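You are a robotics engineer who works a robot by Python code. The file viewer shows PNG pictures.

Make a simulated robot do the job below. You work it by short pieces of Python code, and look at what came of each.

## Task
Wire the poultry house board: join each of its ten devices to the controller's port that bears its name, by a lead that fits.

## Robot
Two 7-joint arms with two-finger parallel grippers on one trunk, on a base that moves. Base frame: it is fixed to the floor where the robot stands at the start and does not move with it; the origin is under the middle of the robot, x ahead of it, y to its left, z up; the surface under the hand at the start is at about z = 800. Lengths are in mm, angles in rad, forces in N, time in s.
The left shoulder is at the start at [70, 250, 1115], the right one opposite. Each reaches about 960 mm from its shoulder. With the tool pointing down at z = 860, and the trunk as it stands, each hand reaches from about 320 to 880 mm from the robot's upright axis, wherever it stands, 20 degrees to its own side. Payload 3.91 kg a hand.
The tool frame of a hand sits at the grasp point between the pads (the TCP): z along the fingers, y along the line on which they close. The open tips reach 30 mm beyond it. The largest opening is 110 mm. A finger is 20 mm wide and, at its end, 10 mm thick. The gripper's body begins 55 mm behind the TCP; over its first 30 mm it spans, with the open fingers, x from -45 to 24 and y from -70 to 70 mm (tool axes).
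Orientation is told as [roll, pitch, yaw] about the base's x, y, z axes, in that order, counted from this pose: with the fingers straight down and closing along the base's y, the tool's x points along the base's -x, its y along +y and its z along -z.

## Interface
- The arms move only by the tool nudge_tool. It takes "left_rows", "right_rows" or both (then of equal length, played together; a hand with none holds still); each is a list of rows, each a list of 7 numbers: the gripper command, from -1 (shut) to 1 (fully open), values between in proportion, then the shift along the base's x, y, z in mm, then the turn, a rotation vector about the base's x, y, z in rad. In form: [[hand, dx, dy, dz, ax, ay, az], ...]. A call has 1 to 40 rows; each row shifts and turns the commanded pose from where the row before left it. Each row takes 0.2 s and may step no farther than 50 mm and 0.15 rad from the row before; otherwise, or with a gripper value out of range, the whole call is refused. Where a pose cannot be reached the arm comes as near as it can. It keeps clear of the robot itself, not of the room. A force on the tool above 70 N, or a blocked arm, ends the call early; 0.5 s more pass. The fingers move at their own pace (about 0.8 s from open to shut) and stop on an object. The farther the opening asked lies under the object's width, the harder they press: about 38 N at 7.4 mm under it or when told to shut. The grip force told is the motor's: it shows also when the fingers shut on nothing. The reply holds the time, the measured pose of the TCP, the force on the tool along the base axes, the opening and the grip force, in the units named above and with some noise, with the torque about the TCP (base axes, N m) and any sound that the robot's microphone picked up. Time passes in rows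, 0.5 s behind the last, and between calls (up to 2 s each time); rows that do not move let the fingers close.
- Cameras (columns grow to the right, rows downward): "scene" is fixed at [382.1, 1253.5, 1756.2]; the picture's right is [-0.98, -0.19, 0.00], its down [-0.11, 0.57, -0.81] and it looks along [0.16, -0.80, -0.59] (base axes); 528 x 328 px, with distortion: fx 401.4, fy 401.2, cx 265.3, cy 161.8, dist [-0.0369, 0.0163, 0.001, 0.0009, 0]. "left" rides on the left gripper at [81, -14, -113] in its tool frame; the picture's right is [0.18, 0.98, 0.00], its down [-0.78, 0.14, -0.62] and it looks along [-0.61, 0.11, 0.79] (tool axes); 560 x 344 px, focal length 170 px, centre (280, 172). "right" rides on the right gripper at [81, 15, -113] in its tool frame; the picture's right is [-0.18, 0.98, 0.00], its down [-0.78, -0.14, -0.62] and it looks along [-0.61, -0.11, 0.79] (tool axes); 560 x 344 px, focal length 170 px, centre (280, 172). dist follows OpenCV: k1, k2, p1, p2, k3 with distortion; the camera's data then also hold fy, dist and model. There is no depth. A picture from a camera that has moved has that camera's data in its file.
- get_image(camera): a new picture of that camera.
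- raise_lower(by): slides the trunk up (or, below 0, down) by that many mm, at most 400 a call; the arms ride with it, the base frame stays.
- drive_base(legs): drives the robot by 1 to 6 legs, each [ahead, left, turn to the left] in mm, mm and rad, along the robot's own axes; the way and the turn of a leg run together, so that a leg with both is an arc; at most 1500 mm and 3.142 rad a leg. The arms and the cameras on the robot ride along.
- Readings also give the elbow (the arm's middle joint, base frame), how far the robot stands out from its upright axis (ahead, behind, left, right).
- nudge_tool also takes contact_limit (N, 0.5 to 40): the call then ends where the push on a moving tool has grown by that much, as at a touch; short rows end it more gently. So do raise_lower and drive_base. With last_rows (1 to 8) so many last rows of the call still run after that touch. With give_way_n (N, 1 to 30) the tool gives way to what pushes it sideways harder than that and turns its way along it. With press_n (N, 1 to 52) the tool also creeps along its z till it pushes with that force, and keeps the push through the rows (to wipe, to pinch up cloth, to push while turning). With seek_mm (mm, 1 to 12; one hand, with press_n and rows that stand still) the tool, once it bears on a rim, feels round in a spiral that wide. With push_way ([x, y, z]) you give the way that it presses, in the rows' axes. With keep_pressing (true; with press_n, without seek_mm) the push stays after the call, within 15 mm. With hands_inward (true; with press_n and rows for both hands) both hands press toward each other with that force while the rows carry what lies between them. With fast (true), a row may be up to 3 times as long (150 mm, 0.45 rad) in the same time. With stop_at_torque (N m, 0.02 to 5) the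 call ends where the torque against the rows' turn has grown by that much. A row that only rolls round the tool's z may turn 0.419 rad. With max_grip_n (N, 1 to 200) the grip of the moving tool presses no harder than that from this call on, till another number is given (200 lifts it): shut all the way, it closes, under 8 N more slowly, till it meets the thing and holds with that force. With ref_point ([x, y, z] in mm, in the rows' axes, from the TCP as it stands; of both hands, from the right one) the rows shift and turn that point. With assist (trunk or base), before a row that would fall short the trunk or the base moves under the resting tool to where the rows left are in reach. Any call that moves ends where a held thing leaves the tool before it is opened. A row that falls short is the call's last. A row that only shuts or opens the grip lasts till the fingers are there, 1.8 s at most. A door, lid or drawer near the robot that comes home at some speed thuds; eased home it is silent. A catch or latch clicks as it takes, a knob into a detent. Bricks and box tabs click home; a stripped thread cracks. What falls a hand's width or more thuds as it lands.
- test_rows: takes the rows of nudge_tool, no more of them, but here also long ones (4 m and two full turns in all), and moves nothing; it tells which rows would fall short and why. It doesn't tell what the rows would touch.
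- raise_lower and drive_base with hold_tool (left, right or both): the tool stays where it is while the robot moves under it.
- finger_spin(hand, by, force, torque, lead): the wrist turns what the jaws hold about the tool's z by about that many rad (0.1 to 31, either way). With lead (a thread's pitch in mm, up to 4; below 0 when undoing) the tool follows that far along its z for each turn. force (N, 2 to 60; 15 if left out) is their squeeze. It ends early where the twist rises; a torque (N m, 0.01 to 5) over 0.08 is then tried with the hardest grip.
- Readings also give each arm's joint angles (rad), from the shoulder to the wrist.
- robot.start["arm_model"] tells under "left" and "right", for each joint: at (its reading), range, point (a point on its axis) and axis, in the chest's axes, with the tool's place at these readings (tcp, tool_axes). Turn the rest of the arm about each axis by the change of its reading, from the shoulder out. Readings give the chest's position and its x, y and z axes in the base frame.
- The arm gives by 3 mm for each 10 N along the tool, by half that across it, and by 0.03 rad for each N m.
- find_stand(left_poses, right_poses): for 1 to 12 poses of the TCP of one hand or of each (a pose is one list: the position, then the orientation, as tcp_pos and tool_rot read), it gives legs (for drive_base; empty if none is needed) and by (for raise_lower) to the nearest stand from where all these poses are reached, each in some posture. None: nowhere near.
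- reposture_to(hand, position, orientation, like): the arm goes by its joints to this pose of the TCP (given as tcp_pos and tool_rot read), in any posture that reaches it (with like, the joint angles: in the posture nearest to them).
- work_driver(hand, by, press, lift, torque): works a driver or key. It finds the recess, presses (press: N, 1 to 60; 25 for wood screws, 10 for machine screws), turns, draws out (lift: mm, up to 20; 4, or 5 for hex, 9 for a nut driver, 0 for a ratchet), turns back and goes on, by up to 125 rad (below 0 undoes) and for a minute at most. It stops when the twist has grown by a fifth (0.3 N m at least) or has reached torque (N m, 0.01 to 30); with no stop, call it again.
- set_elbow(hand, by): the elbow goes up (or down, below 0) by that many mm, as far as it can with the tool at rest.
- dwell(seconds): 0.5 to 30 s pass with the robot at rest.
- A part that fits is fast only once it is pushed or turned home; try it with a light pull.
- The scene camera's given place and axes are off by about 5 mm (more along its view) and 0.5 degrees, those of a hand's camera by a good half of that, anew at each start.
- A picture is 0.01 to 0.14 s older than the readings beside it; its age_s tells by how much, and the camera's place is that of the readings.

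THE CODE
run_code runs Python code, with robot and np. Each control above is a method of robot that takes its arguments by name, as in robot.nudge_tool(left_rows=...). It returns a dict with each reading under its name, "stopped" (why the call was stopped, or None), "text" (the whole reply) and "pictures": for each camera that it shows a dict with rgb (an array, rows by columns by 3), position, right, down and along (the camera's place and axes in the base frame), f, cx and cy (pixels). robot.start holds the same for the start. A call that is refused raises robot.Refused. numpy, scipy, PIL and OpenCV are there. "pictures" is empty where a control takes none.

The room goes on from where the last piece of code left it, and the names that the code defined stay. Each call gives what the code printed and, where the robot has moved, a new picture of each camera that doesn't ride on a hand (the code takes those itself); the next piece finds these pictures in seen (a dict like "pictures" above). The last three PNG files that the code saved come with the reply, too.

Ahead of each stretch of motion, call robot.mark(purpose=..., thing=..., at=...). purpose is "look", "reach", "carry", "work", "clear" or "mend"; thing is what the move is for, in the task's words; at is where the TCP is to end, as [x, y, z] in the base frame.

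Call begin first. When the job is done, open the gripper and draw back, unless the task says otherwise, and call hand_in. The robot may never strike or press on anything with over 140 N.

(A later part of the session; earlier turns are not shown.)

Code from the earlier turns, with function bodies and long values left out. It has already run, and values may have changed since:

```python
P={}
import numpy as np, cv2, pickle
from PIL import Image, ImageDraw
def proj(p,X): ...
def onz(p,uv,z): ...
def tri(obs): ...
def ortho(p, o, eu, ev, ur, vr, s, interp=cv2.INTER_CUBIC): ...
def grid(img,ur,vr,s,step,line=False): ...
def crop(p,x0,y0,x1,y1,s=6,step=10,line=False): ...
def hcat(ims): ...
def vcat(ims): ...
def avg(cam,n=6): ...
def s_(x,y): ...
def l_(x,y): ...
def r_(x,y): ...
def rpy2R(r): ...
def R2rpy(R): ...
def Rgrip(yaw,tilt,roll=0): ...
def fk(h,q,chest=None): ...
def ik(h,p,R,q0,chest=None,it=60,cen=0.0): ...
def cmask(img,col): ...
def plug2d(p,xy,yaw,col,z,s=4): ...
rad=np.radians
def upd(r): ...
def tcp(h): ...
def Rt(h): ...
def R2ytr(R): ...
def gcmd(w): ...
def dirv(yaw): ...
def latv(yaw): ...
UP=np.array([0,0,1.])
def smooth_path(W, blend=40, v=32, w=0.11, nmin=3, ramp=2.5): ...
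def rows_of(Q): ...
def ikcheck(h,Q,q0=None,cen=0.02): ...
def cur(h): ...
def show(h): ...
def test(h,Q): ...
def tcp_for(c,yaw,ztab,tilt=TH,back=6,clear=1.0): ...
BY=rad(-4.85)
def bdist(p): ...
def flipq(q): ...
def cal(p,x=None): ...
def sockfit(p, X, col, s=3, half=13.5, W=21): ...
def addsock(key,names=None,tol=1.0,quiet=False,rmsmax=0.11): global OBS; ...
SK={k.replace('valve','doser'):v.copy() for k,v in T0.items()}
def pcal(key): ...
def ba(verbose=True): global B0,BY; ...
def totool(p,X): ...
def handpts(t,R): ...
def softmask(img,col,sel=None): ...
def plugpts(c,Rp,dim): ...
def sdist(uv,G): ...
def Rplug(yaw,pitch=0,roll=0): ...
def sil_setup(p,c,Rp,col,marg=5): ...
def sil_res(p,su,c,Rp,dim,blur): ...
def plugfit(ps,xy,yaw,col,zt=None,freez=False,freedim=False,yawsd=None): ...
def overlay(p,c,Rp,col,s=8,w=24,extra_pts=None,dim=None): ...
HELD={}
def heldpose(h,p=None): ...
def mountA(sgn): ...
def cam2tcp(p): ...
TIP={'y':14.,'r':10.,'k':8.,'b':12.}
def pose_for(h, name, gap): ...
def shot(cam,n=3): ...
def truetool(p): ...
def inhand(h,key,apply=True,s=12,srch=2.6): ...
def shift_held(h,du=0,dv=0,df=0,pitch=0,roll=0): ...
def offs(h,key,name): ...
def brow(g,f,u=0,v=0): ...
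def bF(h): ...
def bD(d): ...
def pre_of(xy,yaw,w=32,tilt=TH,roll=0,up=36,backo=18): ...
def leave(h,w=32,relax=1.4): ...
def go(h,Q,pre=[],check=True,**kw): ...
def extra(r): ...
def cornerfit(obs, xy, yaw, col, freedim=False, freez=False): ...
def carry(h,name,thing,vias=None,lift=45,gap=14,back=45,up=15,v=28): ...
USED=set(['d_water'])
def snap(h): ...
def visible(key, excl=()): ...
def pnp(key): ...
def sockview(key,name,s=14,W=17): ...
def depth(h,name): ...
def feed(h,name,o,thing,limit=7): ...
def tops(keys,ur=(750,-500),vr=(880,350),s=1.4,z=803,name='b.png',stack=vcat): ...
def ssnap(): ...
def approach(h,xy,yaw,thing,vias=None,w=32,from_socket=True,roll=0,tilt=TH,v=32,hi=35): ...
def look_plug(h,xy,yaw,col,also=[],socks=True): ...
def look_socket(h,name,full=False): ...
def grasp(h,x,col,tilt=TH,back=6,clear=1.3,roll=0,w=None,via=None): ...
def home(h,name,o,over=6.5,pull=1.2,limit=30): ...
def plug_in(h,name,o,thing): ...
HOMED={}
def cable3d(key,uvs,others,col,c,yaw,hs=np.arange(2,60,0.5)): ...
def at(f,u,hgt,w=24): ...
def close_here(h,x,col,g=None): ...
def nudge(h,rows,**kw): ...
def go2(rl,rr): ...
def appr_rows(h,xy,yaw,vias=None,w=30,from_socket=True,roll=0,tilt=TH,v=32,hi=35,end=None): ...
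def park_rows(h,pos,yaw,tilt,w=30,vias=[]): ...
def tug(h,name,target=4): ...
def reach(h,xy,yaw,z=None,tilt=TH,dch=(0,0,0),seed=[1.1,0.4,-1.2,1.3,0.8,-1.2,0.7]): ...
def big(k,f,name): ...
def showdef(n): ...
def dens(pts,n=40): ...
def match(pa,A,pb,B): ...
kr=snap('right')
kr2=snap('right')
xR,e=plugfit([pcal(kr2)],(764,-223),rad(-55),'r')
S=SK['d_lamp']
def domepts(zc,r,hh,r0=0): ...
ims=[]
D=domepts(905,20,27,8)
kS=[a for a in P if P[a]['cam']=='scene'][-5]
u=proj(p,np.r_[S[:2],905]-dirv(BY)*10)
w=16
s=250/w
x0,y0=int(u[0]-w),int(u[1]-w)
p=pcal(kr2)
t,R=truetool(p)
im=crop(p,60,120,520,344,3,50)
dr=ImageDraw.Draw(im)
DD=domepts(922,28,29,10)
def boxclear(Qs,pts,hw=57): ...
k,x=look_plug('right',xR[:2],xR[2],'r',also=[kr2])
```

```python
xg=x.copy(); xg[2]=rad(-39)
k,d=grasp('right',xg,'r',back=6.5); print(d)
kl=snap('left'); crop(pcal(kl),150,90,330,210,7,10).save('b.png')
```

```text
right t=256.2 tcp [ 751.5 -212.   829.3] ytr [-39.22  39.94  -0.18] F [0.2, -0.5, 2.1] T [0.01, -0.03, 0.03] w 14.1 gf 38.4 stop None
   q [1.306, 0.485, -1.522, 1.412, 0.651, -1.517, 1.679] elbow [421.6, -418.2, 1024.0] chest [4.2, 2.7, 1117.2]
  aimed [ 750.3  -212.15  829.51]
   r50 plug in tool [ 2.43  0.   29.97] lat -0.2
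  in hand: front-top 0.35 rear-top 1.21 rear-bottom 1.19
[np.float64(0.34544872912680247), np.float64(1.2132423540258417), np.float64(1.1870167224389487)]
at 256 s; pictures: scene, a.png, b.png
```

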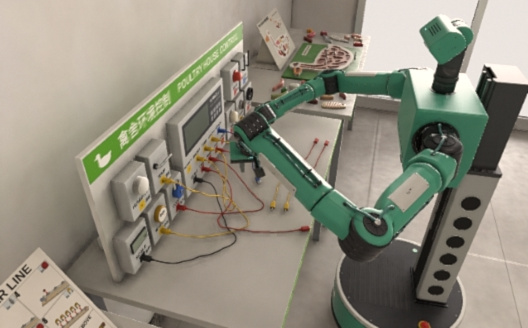

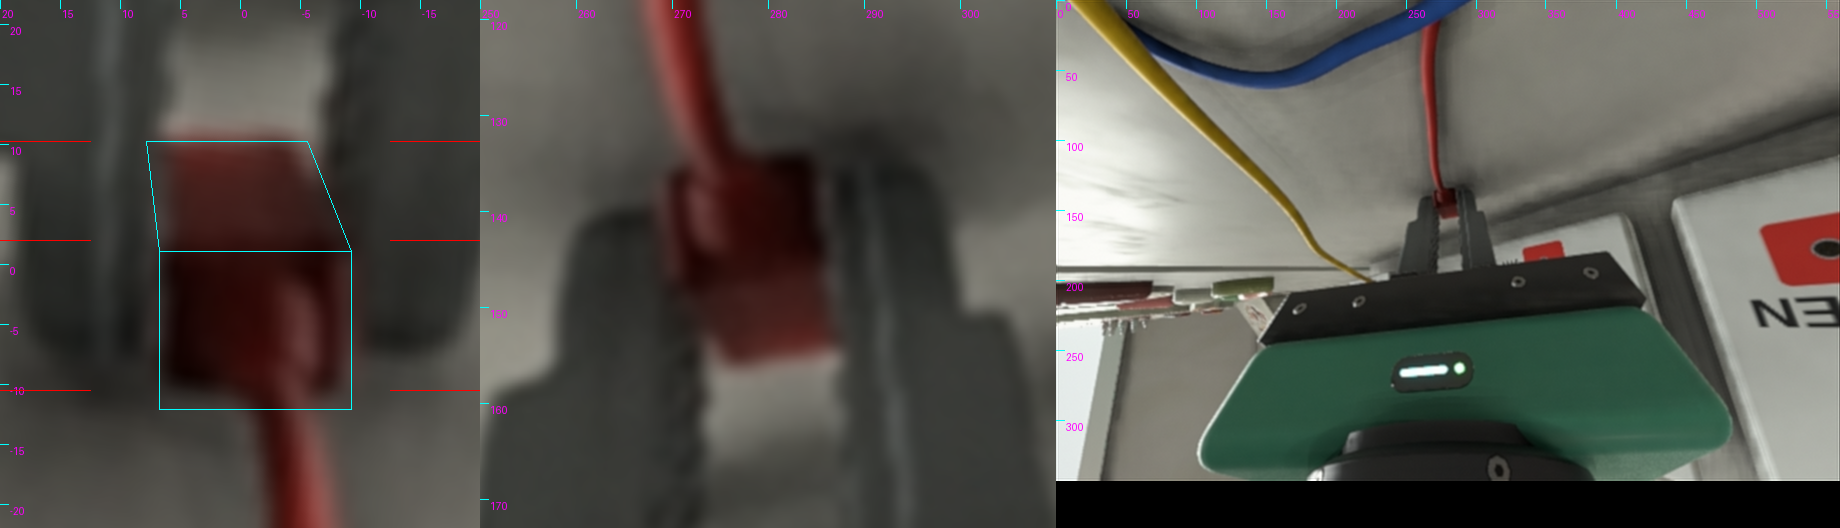

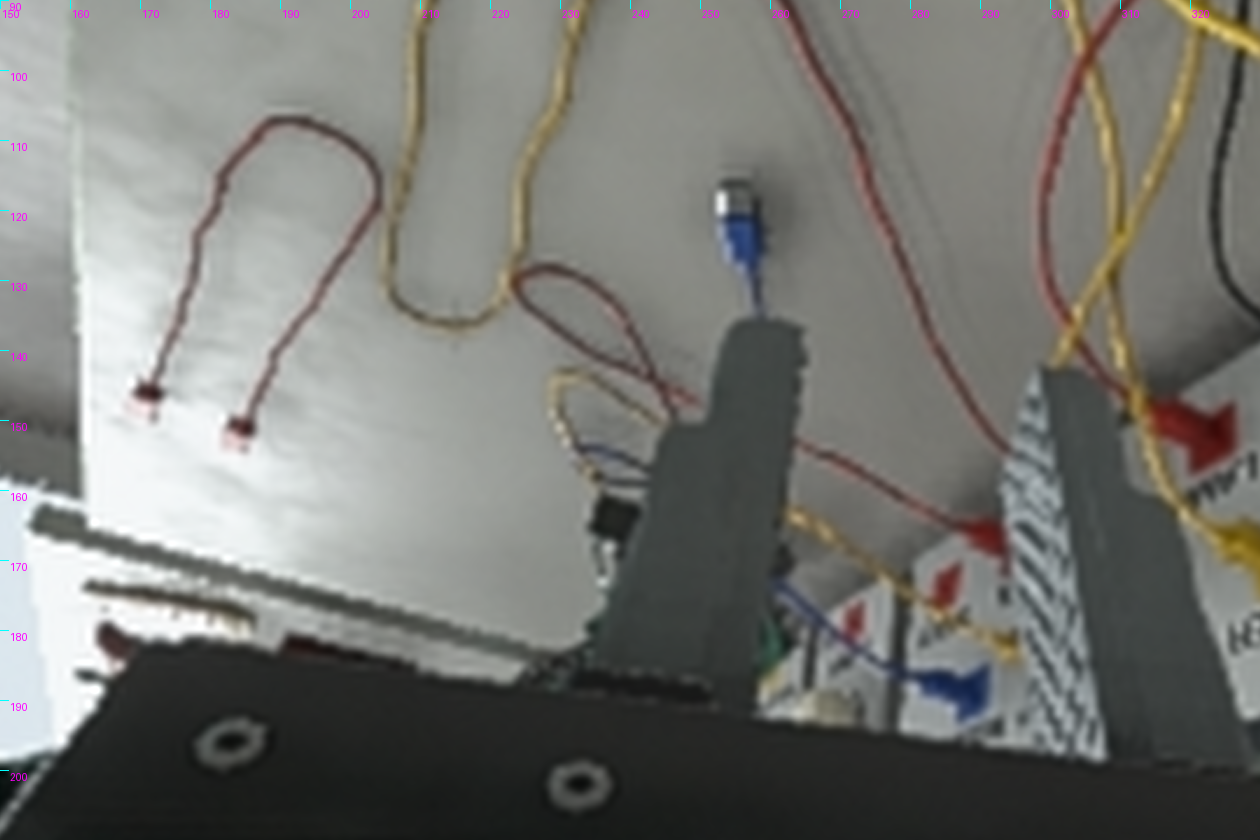

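```python
h='right'; name='d_fan'
shift_held(h,dv=0.7,df=0.5)
pi_=pose_for(h,name,14); c=cur(h); c[6]=-1
l=c.copy(); l[:3]+=[-12,-8,45]; l[3]+=rad(4)
a=pi_.copy(); a[:3]+=-dirv(BY)*30+UP*12+latv(BY)*6; a[3]-=rad(3)
m=(l+a)/2; m[:3]=[712,-315,902]
Q=smooth_path([c,l,m,a,pi_],v=24,blend=35); print(boxclear(Q,DD))
robot.mark(purpose='carry',thing='red lead to the FAN device',at=pose_for(h,name,-12)[:3].tolist())
go(h,Q)
k,d,o=look_socket(h,name); print(d,o)
kl=snap('left'); crop(pcal(kl),150,90,330,210,7,10).save('b.png'); ks=ssnap(); crop(pcal(ks),200,100,320,200,10,10).save('c.png')
```

```text
12.339512338148756
 ik right worst 0.0 q [ 1.32  1.02 -1.46  1.56  0.95 -0.94  0.82] elbow [ 291. -578. 1064.] wrist [ 615. -404. 1025.]
 right t=259.9 tcp [ 740.  -415.4  872.7] ytr [-5.1  40.11 -0.13] F [0.3, -0.2, 0.3] T [0.01, 0.02, 0.02] w 14.1 gf 38.4 stop None
   q [1.346, 1.016, -1.504, 1.564, 0.941, -0.915, 0.845] elbow [288.8, -577.9, 1068.6] chest [4.8, 0.6, 1118.7]
  pose fix [-0.46 -0.33 -0.22] [-0.04  0.    0.02] res px [0.05 0.03]
  in hand: front-top -0.21 rear-top -0.08 rear-bottom 0.27
  to go: ahead 14.61 left 2.29 up 2.08 | plug yaw off -0.10 pitch 0.00 roll -0.12
   r51
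[np.float64(-0.2140499521110611), np.float64(-0.0820450772157144), np.float64(0.26918536180544406)] [14.61  2.29  2.08]
at 260 s; pictures: scene, a.png, b.png, c.png
```

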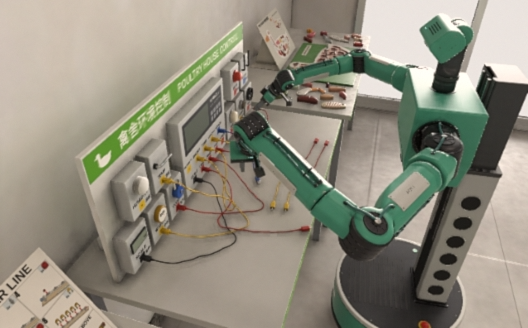

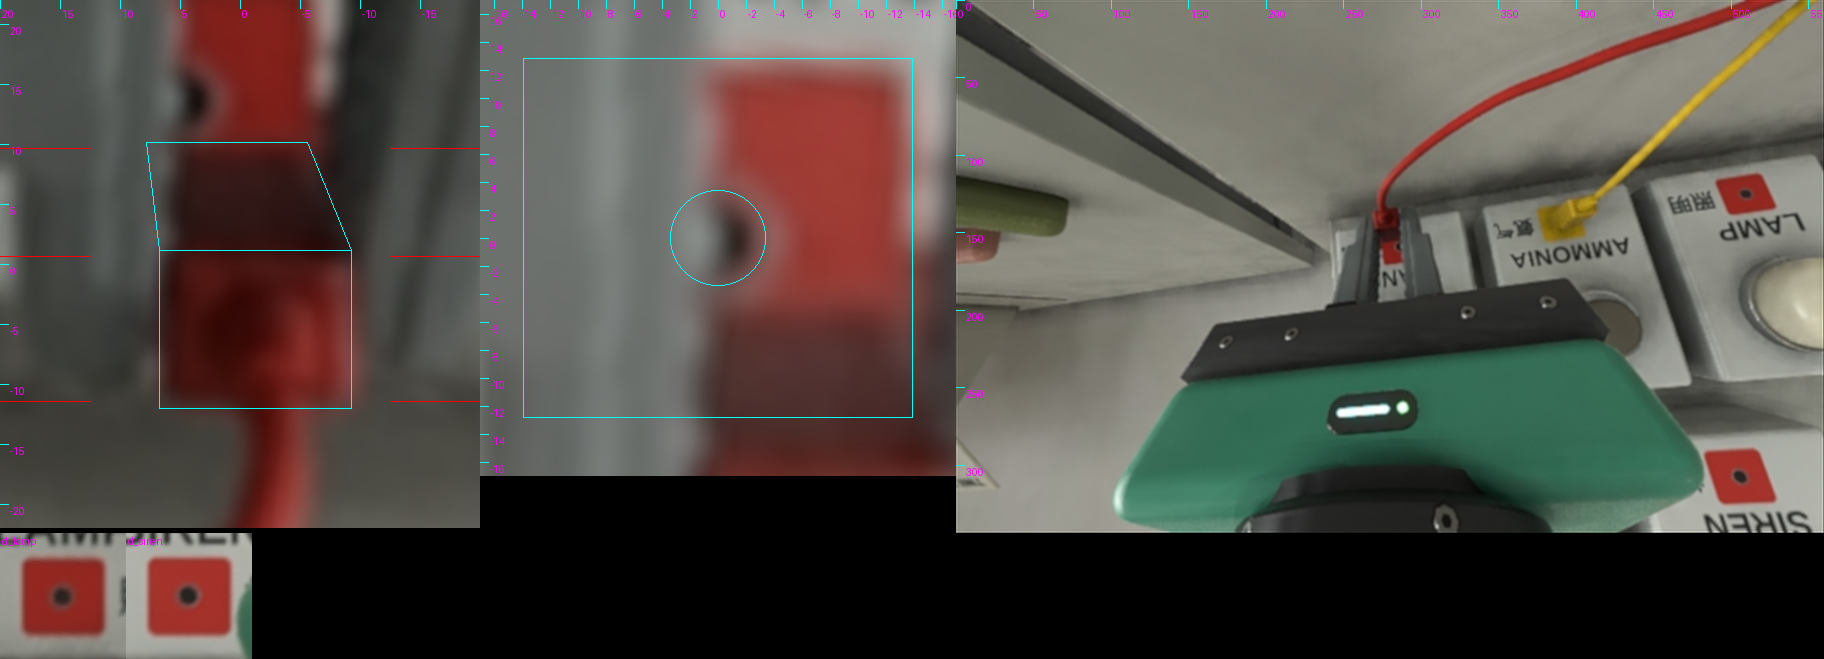

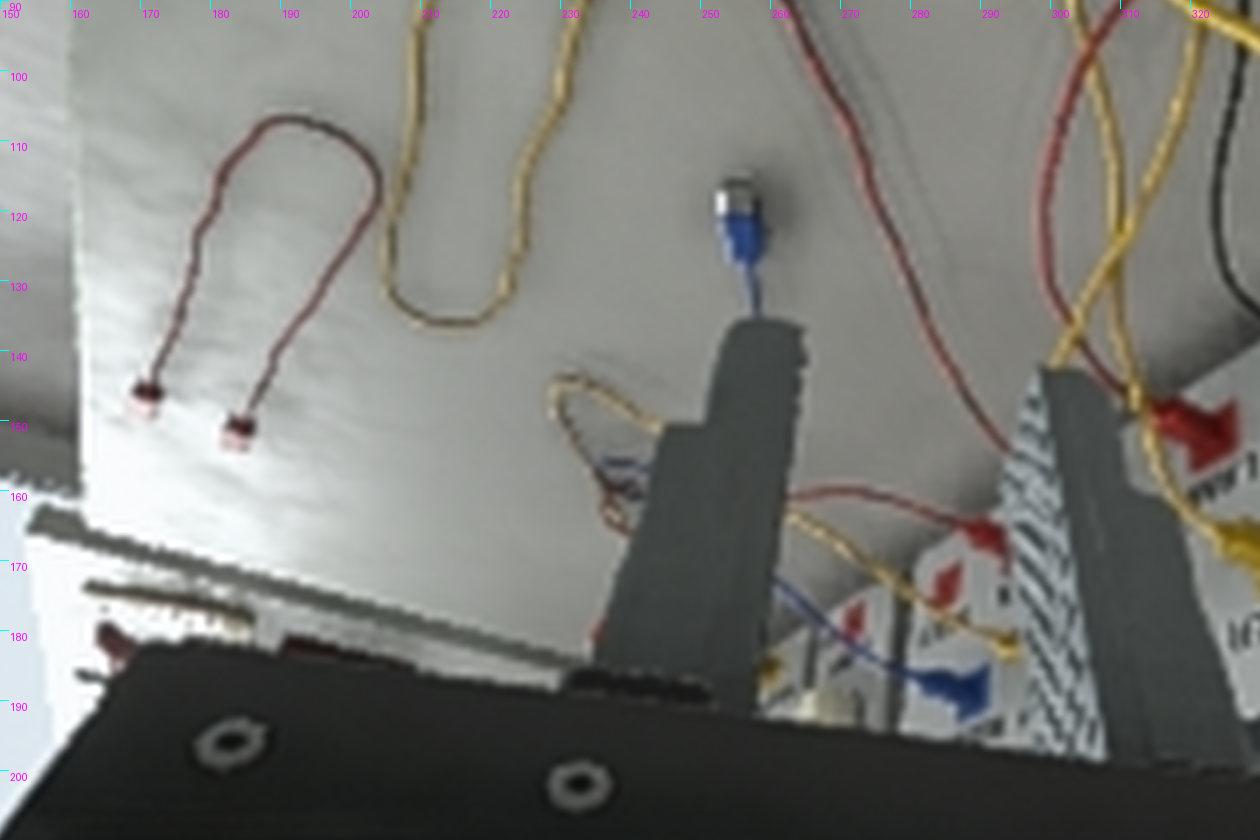

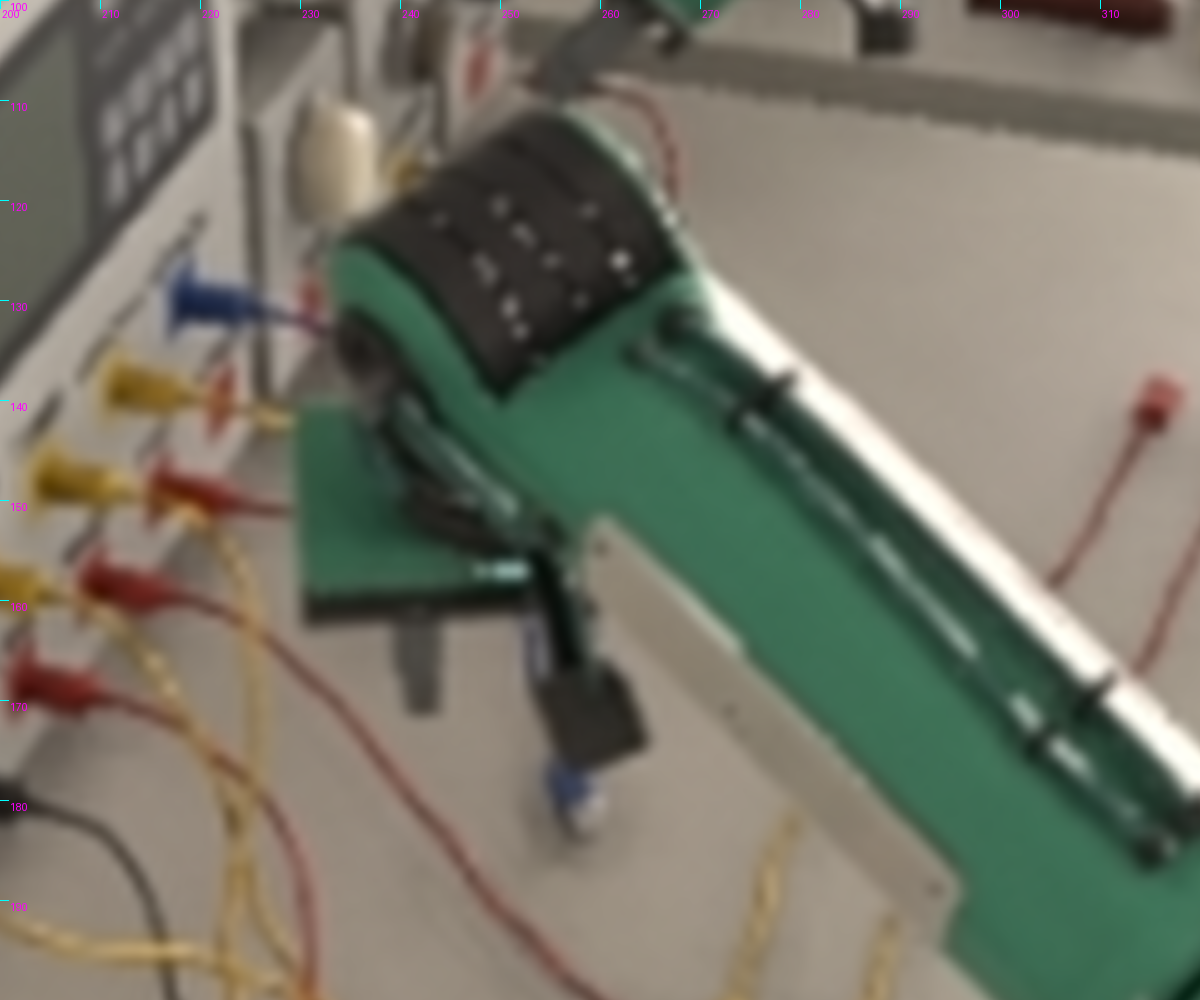

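```python
def plug_in(h,name,o,thing,pull=1.9):
    k,o=feed(h,name,o,thing)
    T=TIP[HELD[h]['col']]
    if o[0]<-2.5 and T+o[0]>2:
        k,o=home(h,name,o,pull=pull)
        if HOMED[name][0]: USED.add(name)
    return k,o
k,o=plug_in('right','d_fan',o+np.array([0,0,-0.15]),'red lead into the FAN device'); print(HOMED.get('d_fan'))
if HOMED.get('d_fan',(0,0))[0] and HOMED['d_fan'][1]<1.5: tug('right','d_fan')
kl=snap('left'); kr3=snap('right'); big(kr3,2,'a.png')
xB,e=plugfit([pcal(kl)],(645,65),rad(115),'b'); print('Ba',xB[:2],np.degrees(xB[2]),e)
for yw in (100,105,110,115):
    pre,g=pre_of(xB[:2],rad(yw),30); r0,c,b=leave('right',30)
    a=pre+np.r_[0,0,50,0,0,0,0]; m=(a+b)/2; m[:3]=[640,-250,1000]
    Q=smooth_path([c,b,m,a,pre,np.r_[g,pre[3:]]],blend=35)
    ikcheck('right',Q); print(yw,len(Q),robot.test_rows(right_rows=rows_of(Q))['text'][:300])
```

```text
>> stopped in row 8 (right hand): the force on the tool changed by as much as was asked; the commanded pose now lies on the row's line, as far along as the tool got
  moved [18.98  2.24  1.8 ] F [ 1.19 -1.    1.  ] w 14.1
   r52 1 sockets  to go: ahead -3.00 left 0.40 up -0.02 | plug yaw off -0.14 pitch 0.21 roll -0.18
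   >> heard: snap
  moved [ 6.19  0.33 -0.4 ] F [ 8.88 -1.74 -0.1 ] w 14.1
   r53 0 sockets  to go: ahead -10.61 left 0.73 up -0.77 | plug yaw off -0.11 pitch 0.48 roll 0.07
(True, np.float64(8.883057634124498))
Ba [645.56  61.3 ] 116.16605031291277 0.11604903969769513
 ik right worst 0.0 q [ 1.21  0.33 -1.36  1.31  1.77 -1.11 -0.94] elbow [ 432. -363.  988.] wrist [666. -76. 979.]
100 25 every row is in reach
 ik right worst 0.0 q [ 1.21  0.31 -1.35  1.25  1.81 -1.17 -1.05] elbow [ 435. -353.  989.] wrist [678. -74. 979.]
105 25 every row is in reach
 ik right worst 0.0 q [ 1.21  0.28 -1.34  1.19  1.84 -1.23 -1.16] elbow [ 438. -342.  989.] wrist [689. -70. 979.]
110 26 every row is in reach
 ik right worst 0.0 q [ 1.22  0.25 -1.34  1.13  1.86 -1.3  -1.26] elbow [ 441. -330.  991.] wrist [701. -65. 979.]
115 27 every row is in reach
at 265 s; pictures: scene, a.png
```

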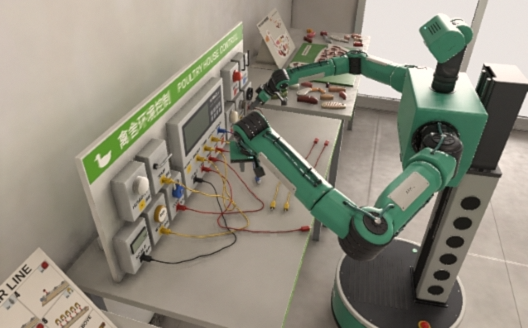

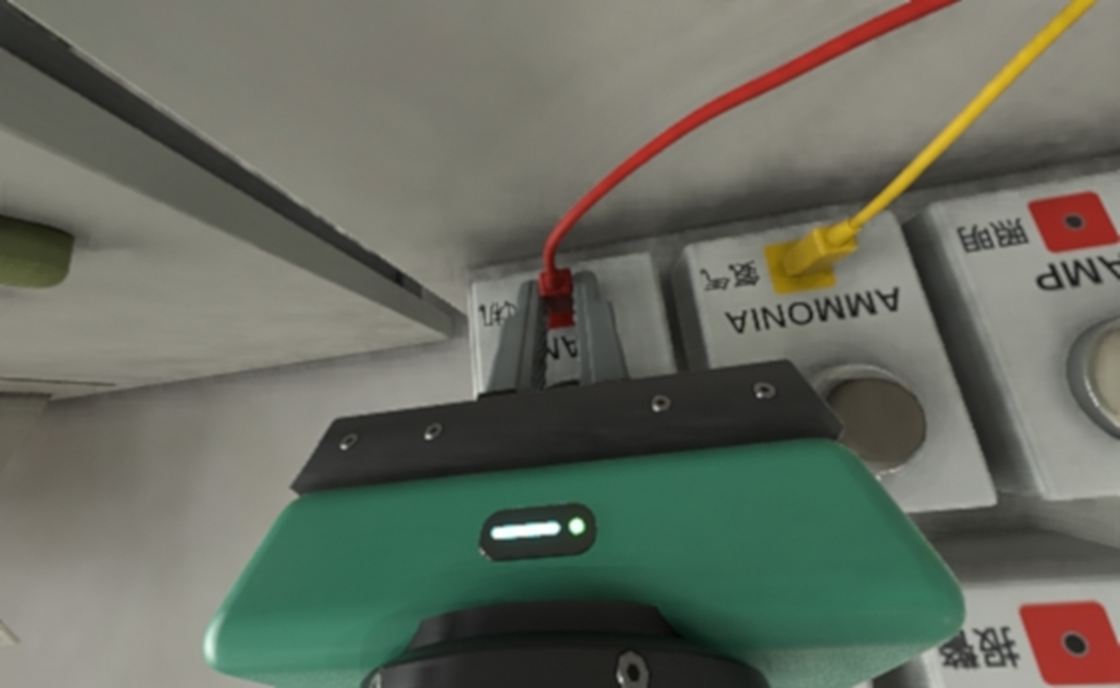

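```python
pre,g=pre_of(xB[:2],rad(110),30); r0,c,b=leave('right',30,relax=2.0)
m=np.r_[665,-300,985,rad(62),rad(33),0,gcmd(30)]
Q=smooth_path([c,b,m],blend=35)
robot.mark(purpose='reach',thing='free plug of the blue MODEM lead',at=g.tolist())
go('right',Q,r0)
kr4=snap('right'); kl=snap('left'); ks=ssnap()
crop(pcal(kr4),120,0,560,190,4,20).save('a.png'); tops([kr4],ur=(250,-500),vr=(860,450),s=2,name='b.png'); crop(pcal(ks),200,90,320,200,9,10).save('c.png')
```

```text
ik right worst 0.0 q [ 1.44  1.01 -1.31  1.62  1.78 -1.21 -0.52] elbow [ 298. -580. 1095.] wrist [ 612. -391. 1148.]
 right t=268.9 tcp [ 660.3 -298.4  984.3] ytr [62.11 32.54  0.  ] F [0.1, -0.2, -0.2] T [-0.02, -0.03, -0.01] w 29.9 gf 0.0 stop None
   q [1.48, 1.023, -1.374, 1.634, 1.799, -1.189, -0.517] elbow [294.7, -579.0, 1103.5] chest [4.6, -0.3, 1119.2]
at 269 s; pictures: scene, a.png, b.png, c.png
```

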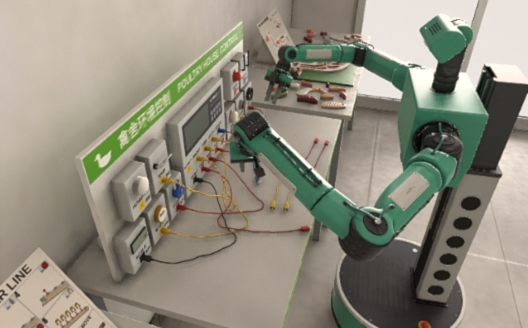

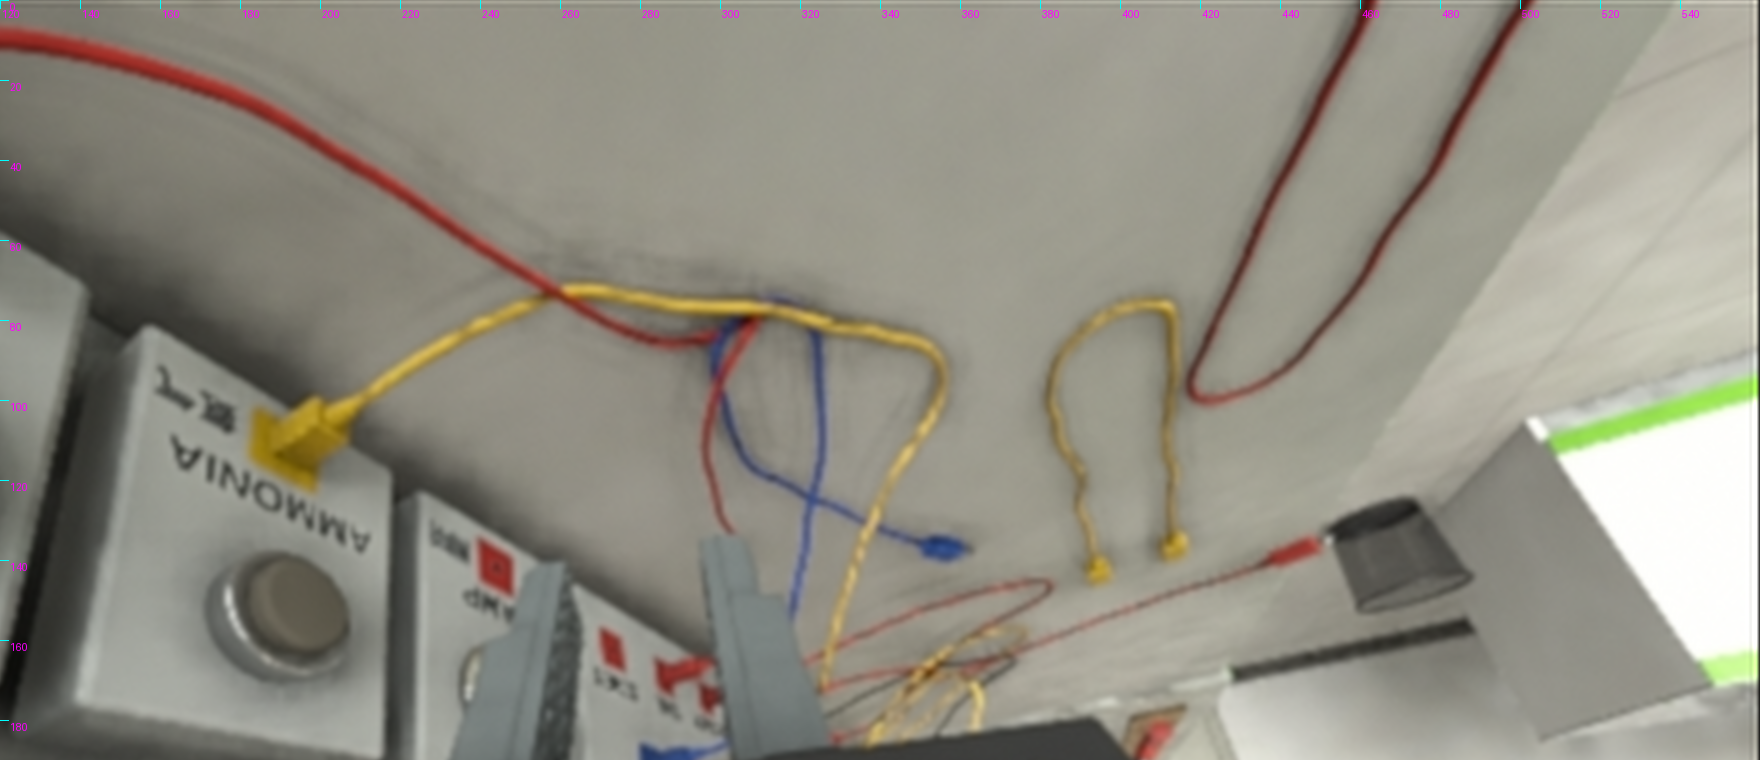

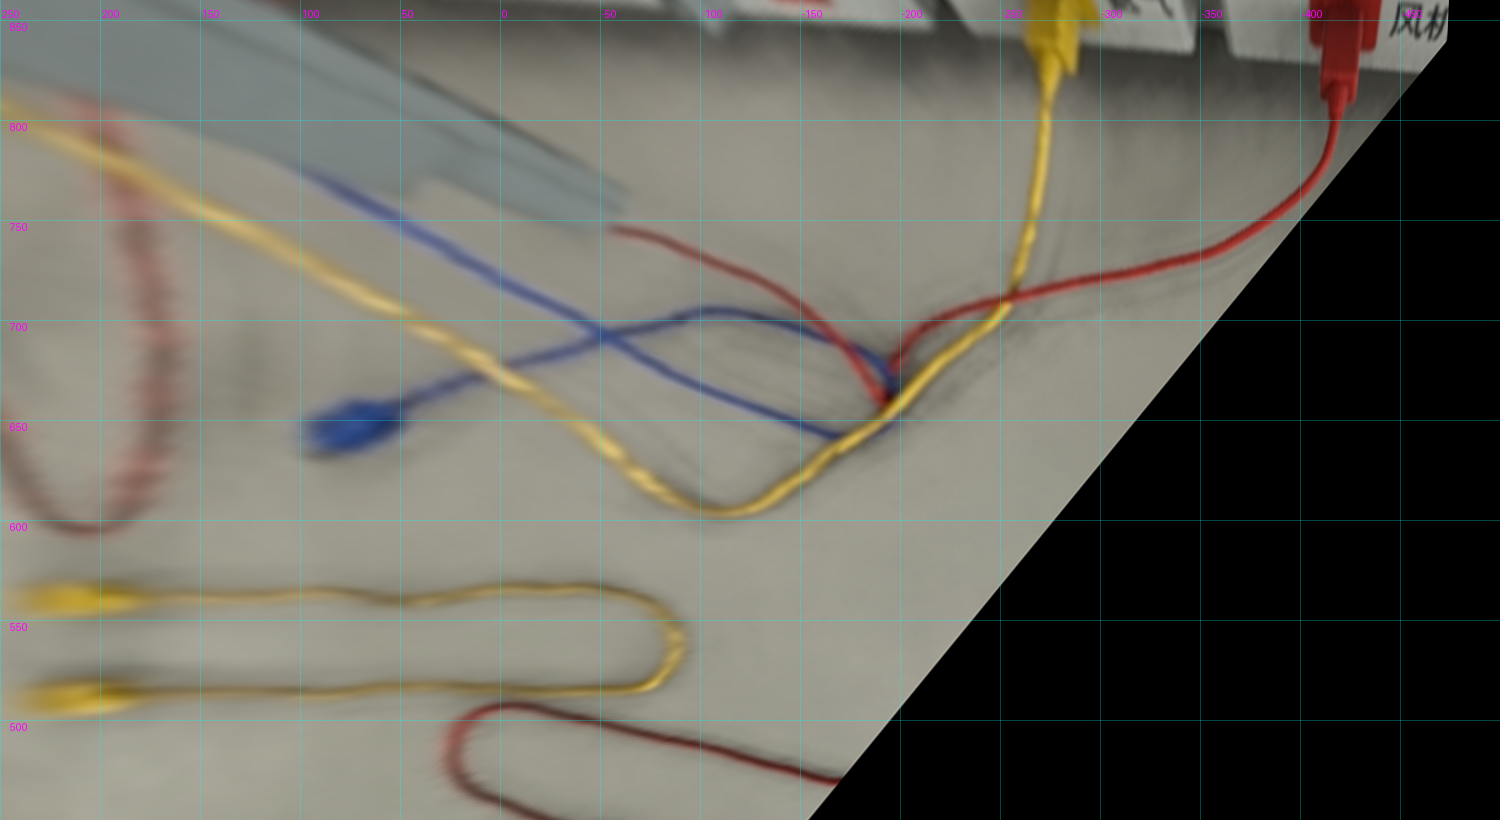

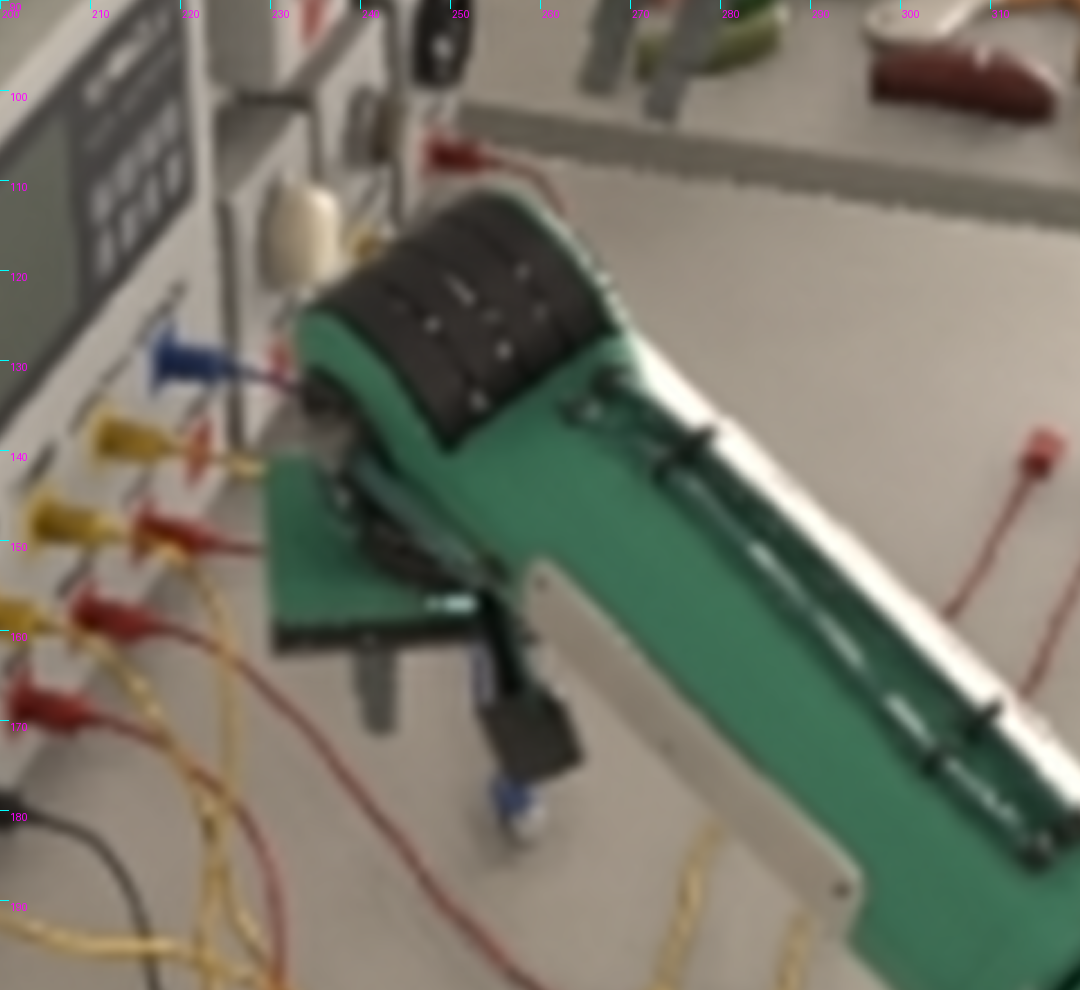

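```python
xB,e=plugfit([pcal(kl),pcal(kr4)],xB[:2],xB[2],'b'); print('Ba',xB[:2],np.degrees(xB[2]),e)
approach('right',xB[:2],rad(110),'free plug of the blue MODEM lead',from_socket=False,vias=[(0.65,(655,-60,975))],w=30,hi=45)
k,x=look_plug('right',xB[:2],xB[2],'b',also=[kl])
```

```text
Ba [645.68  63.88] 115.80340744493391 0.134378089292258
 ik right worst 0.0 q [ 1.26  0.31 -1.33  1.21  1.87 -1.28 -1.14] elbow [ 441. -353. 1009.] wrist [ 696.  -84. 1015.]
 right t=273.0 tcp [658.8  30.9 865.8] ytr [109.86  39.94   0.31] F [-0.2, 0.2, -1.1] T [0.0, -0.01, 0.0] w 29.9 gf 0.1 stop None
   q [1.292, 0.312, -1.372, 1.208, 1.909, -1.253, -1.152] elbow [439.2, -353.8, 1020.1] chest [6.2, 0.7, 1120.8]
  no sockets seen
   r56 plug [644.44  67.59] yaw 115.9 rms 0.12
at 273 s; pictures: scene, a.png
```

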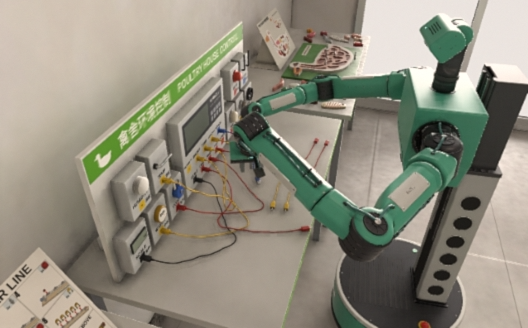

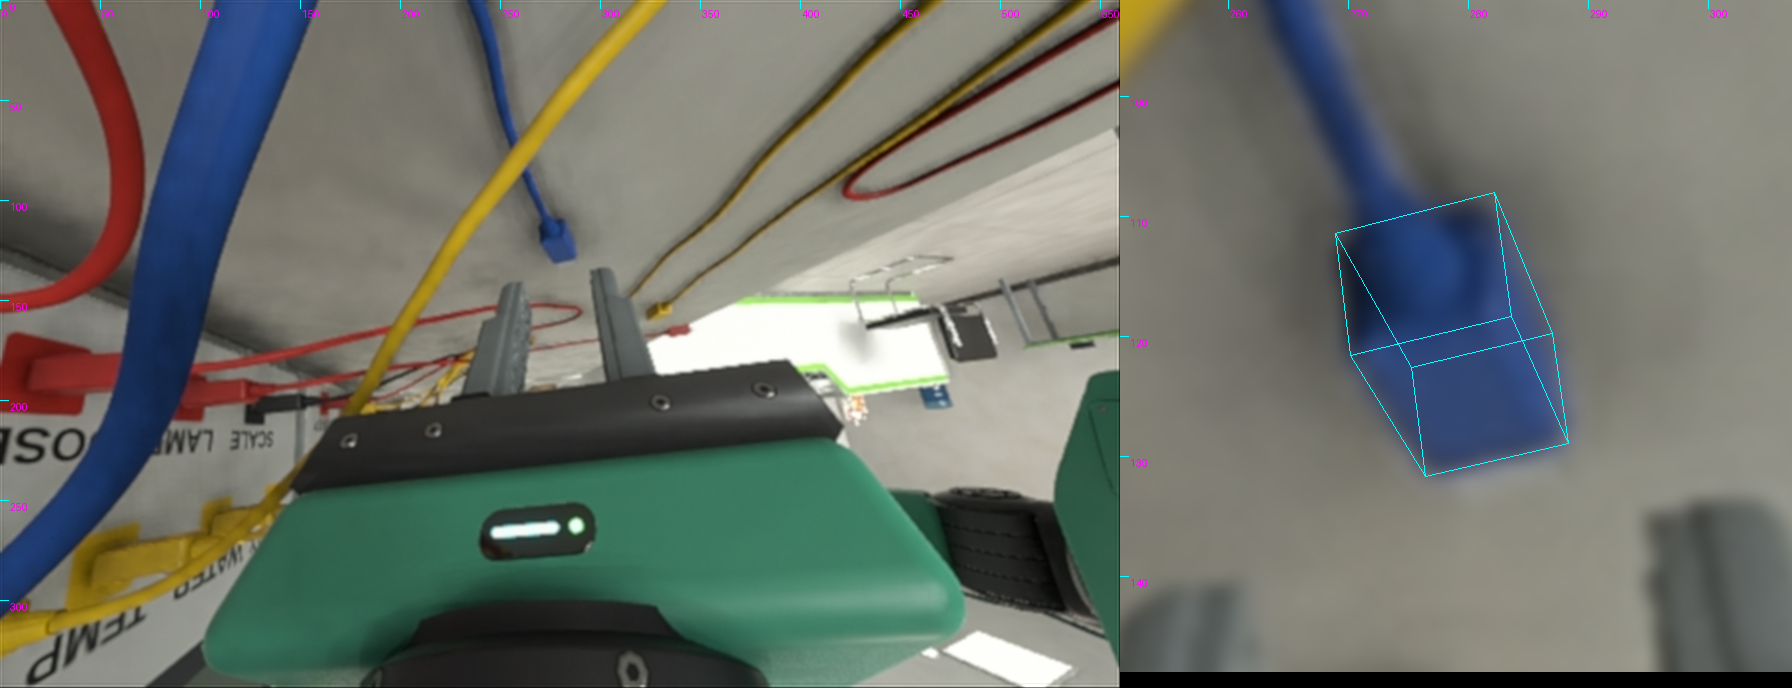

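```python
x1,e=plugfit([pcal(k)],x[:2],x[2],'b'); print(x1[:2],np.degrees(x1[2]),e)
xg=x.copy(); xg[:2]=(x[:2]+x1[:2])/2; xg[2]=rad(113)
k,d=grasp('right',xg,'b',back=6.5); print(d)
big(k,2,'b.png')
```

```text
[644.35  68.07] 116.09010396716607 0.07011589307982737
 right t=275.5 tcp [650.6  48.9 830. ] ytr [113.02  39.82   0.04] F [0.0, 0.9, 3.1] T [0.06, -0.01, -0.01] w 13.7 gf 37.7 stop None
   q [1.253, 0.264, -1.396, 1.155, 1.902, -1.237, -1.229] elbow [442.3, -332.9, 1003.7] chest [4.2, 1.5, 1119.8]
  aimed [651.48  51.15 829.51]
   r57 plug in tool [ 1.4  0.  31.5] lat -0.8
  in hand: front-top 1.52 rear-top 2.35 rear-bottom 2.16
[np.float64(1.5174299125477346), np.float64(2.352408516257658), np.float64(2.1615024115678474)]
at 276 s; pictures: scene, a.png, b.png
```

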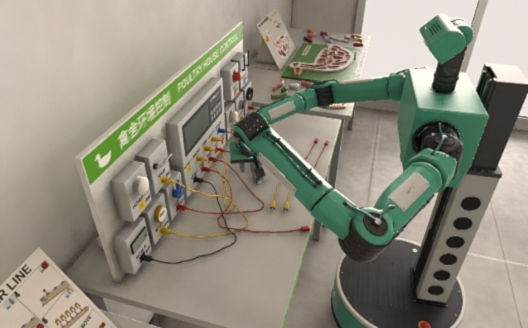

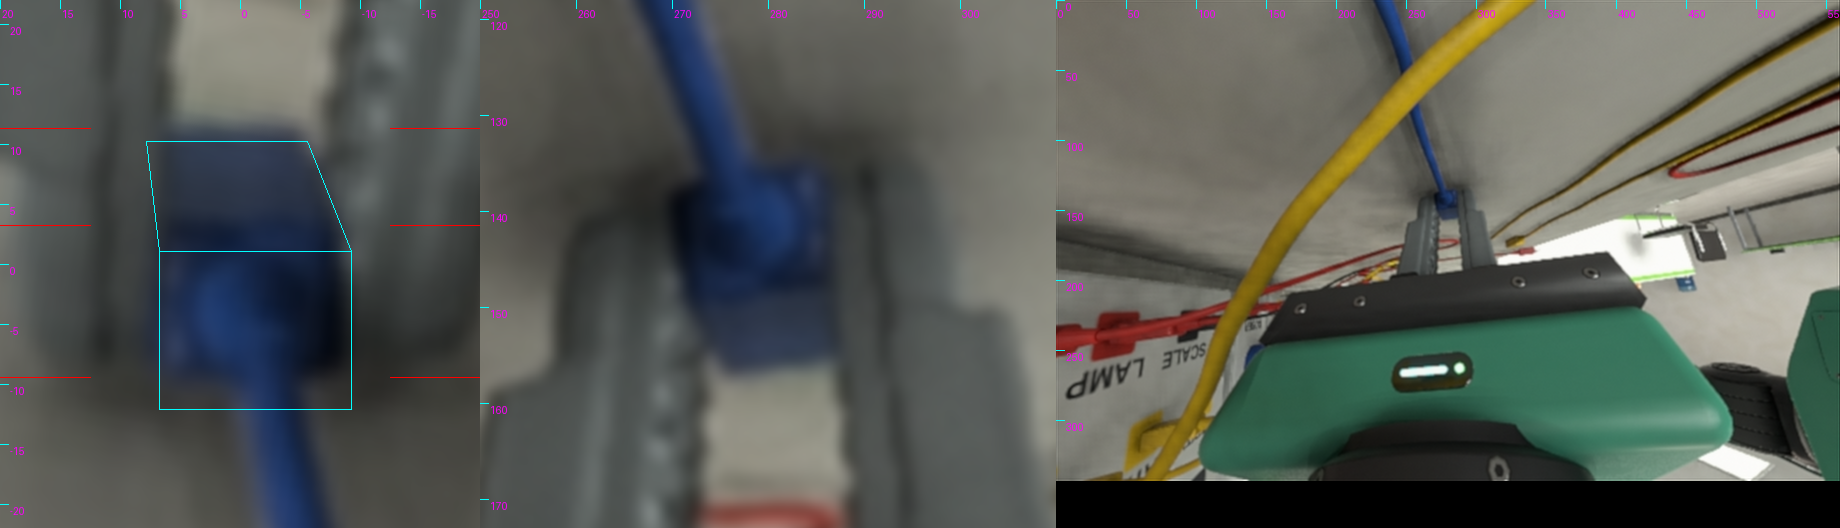

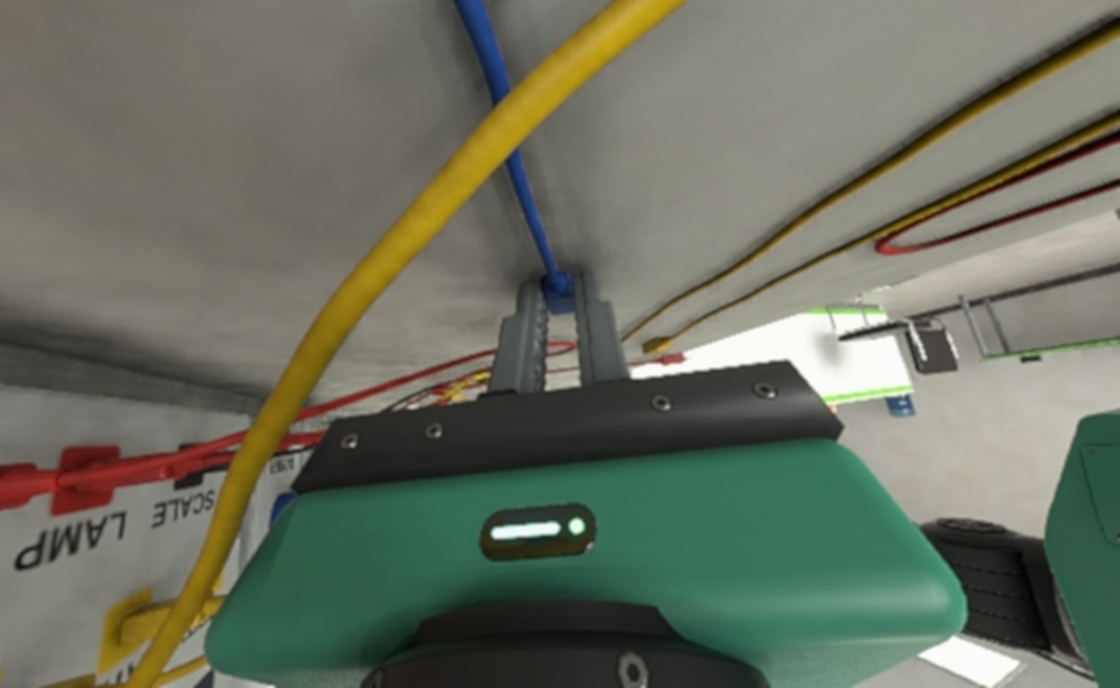

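```python
h='right'; name='d_modem'
shift_held(h,dv=1.1,df=1.7)
c=cur(h); c[6]=-1
l=c.copy(); l[:3]+=[-8,0,75]; l[3]-=rad(4)
m1=l.copy(); m1[:3]=[625,-10,990]; m1[3]=rad(85)
m2=l.copy(); m2[:3]=[625,-150,1040]; m2[3]=rad(42)
Q=smooth_path([c,l,m1,m2],v=24,blend=50)
robot.mark(purpose='carry',thing='blue lead to the MODEM device',at=pose_for(h,name,-15)[:3].tolist())
go(h,Q)
kr5=snap('right'); kl=snap('left'); ks=ssnap()
big(kr5,2,'a.png'); crop(pcal(kl),190,110,330,210,8,10).save('b.png'); crop(pcal(ks),200,60,320,180,9,10).save('c.png')
```

```text
ik right worst 0.0 q [ 1.53  0.87 -1.33  1.95  1.38 -1.12  0.38] elbow [ 343. -542. 1114.] wrist [ 531. -232. 1190.]
 right t=279.6 tcp [ 627.3 -149.1 1038.5] ytr [42.24 39.82 -0.26] F [-0.4, 0.1, -0.4] T [0.02, -0.03, 0.02] w 13.7 gf 38.1 stop None
   q [1.609, 0.874, -1.435, 1.946, 1.398, -1.065, 0.391] elbow [343.6, -543.8, 1131.3] chest [3.8, -0.3, 1119.0]
at 280 s; pictures: scene, a.png, b.png, c.png
```

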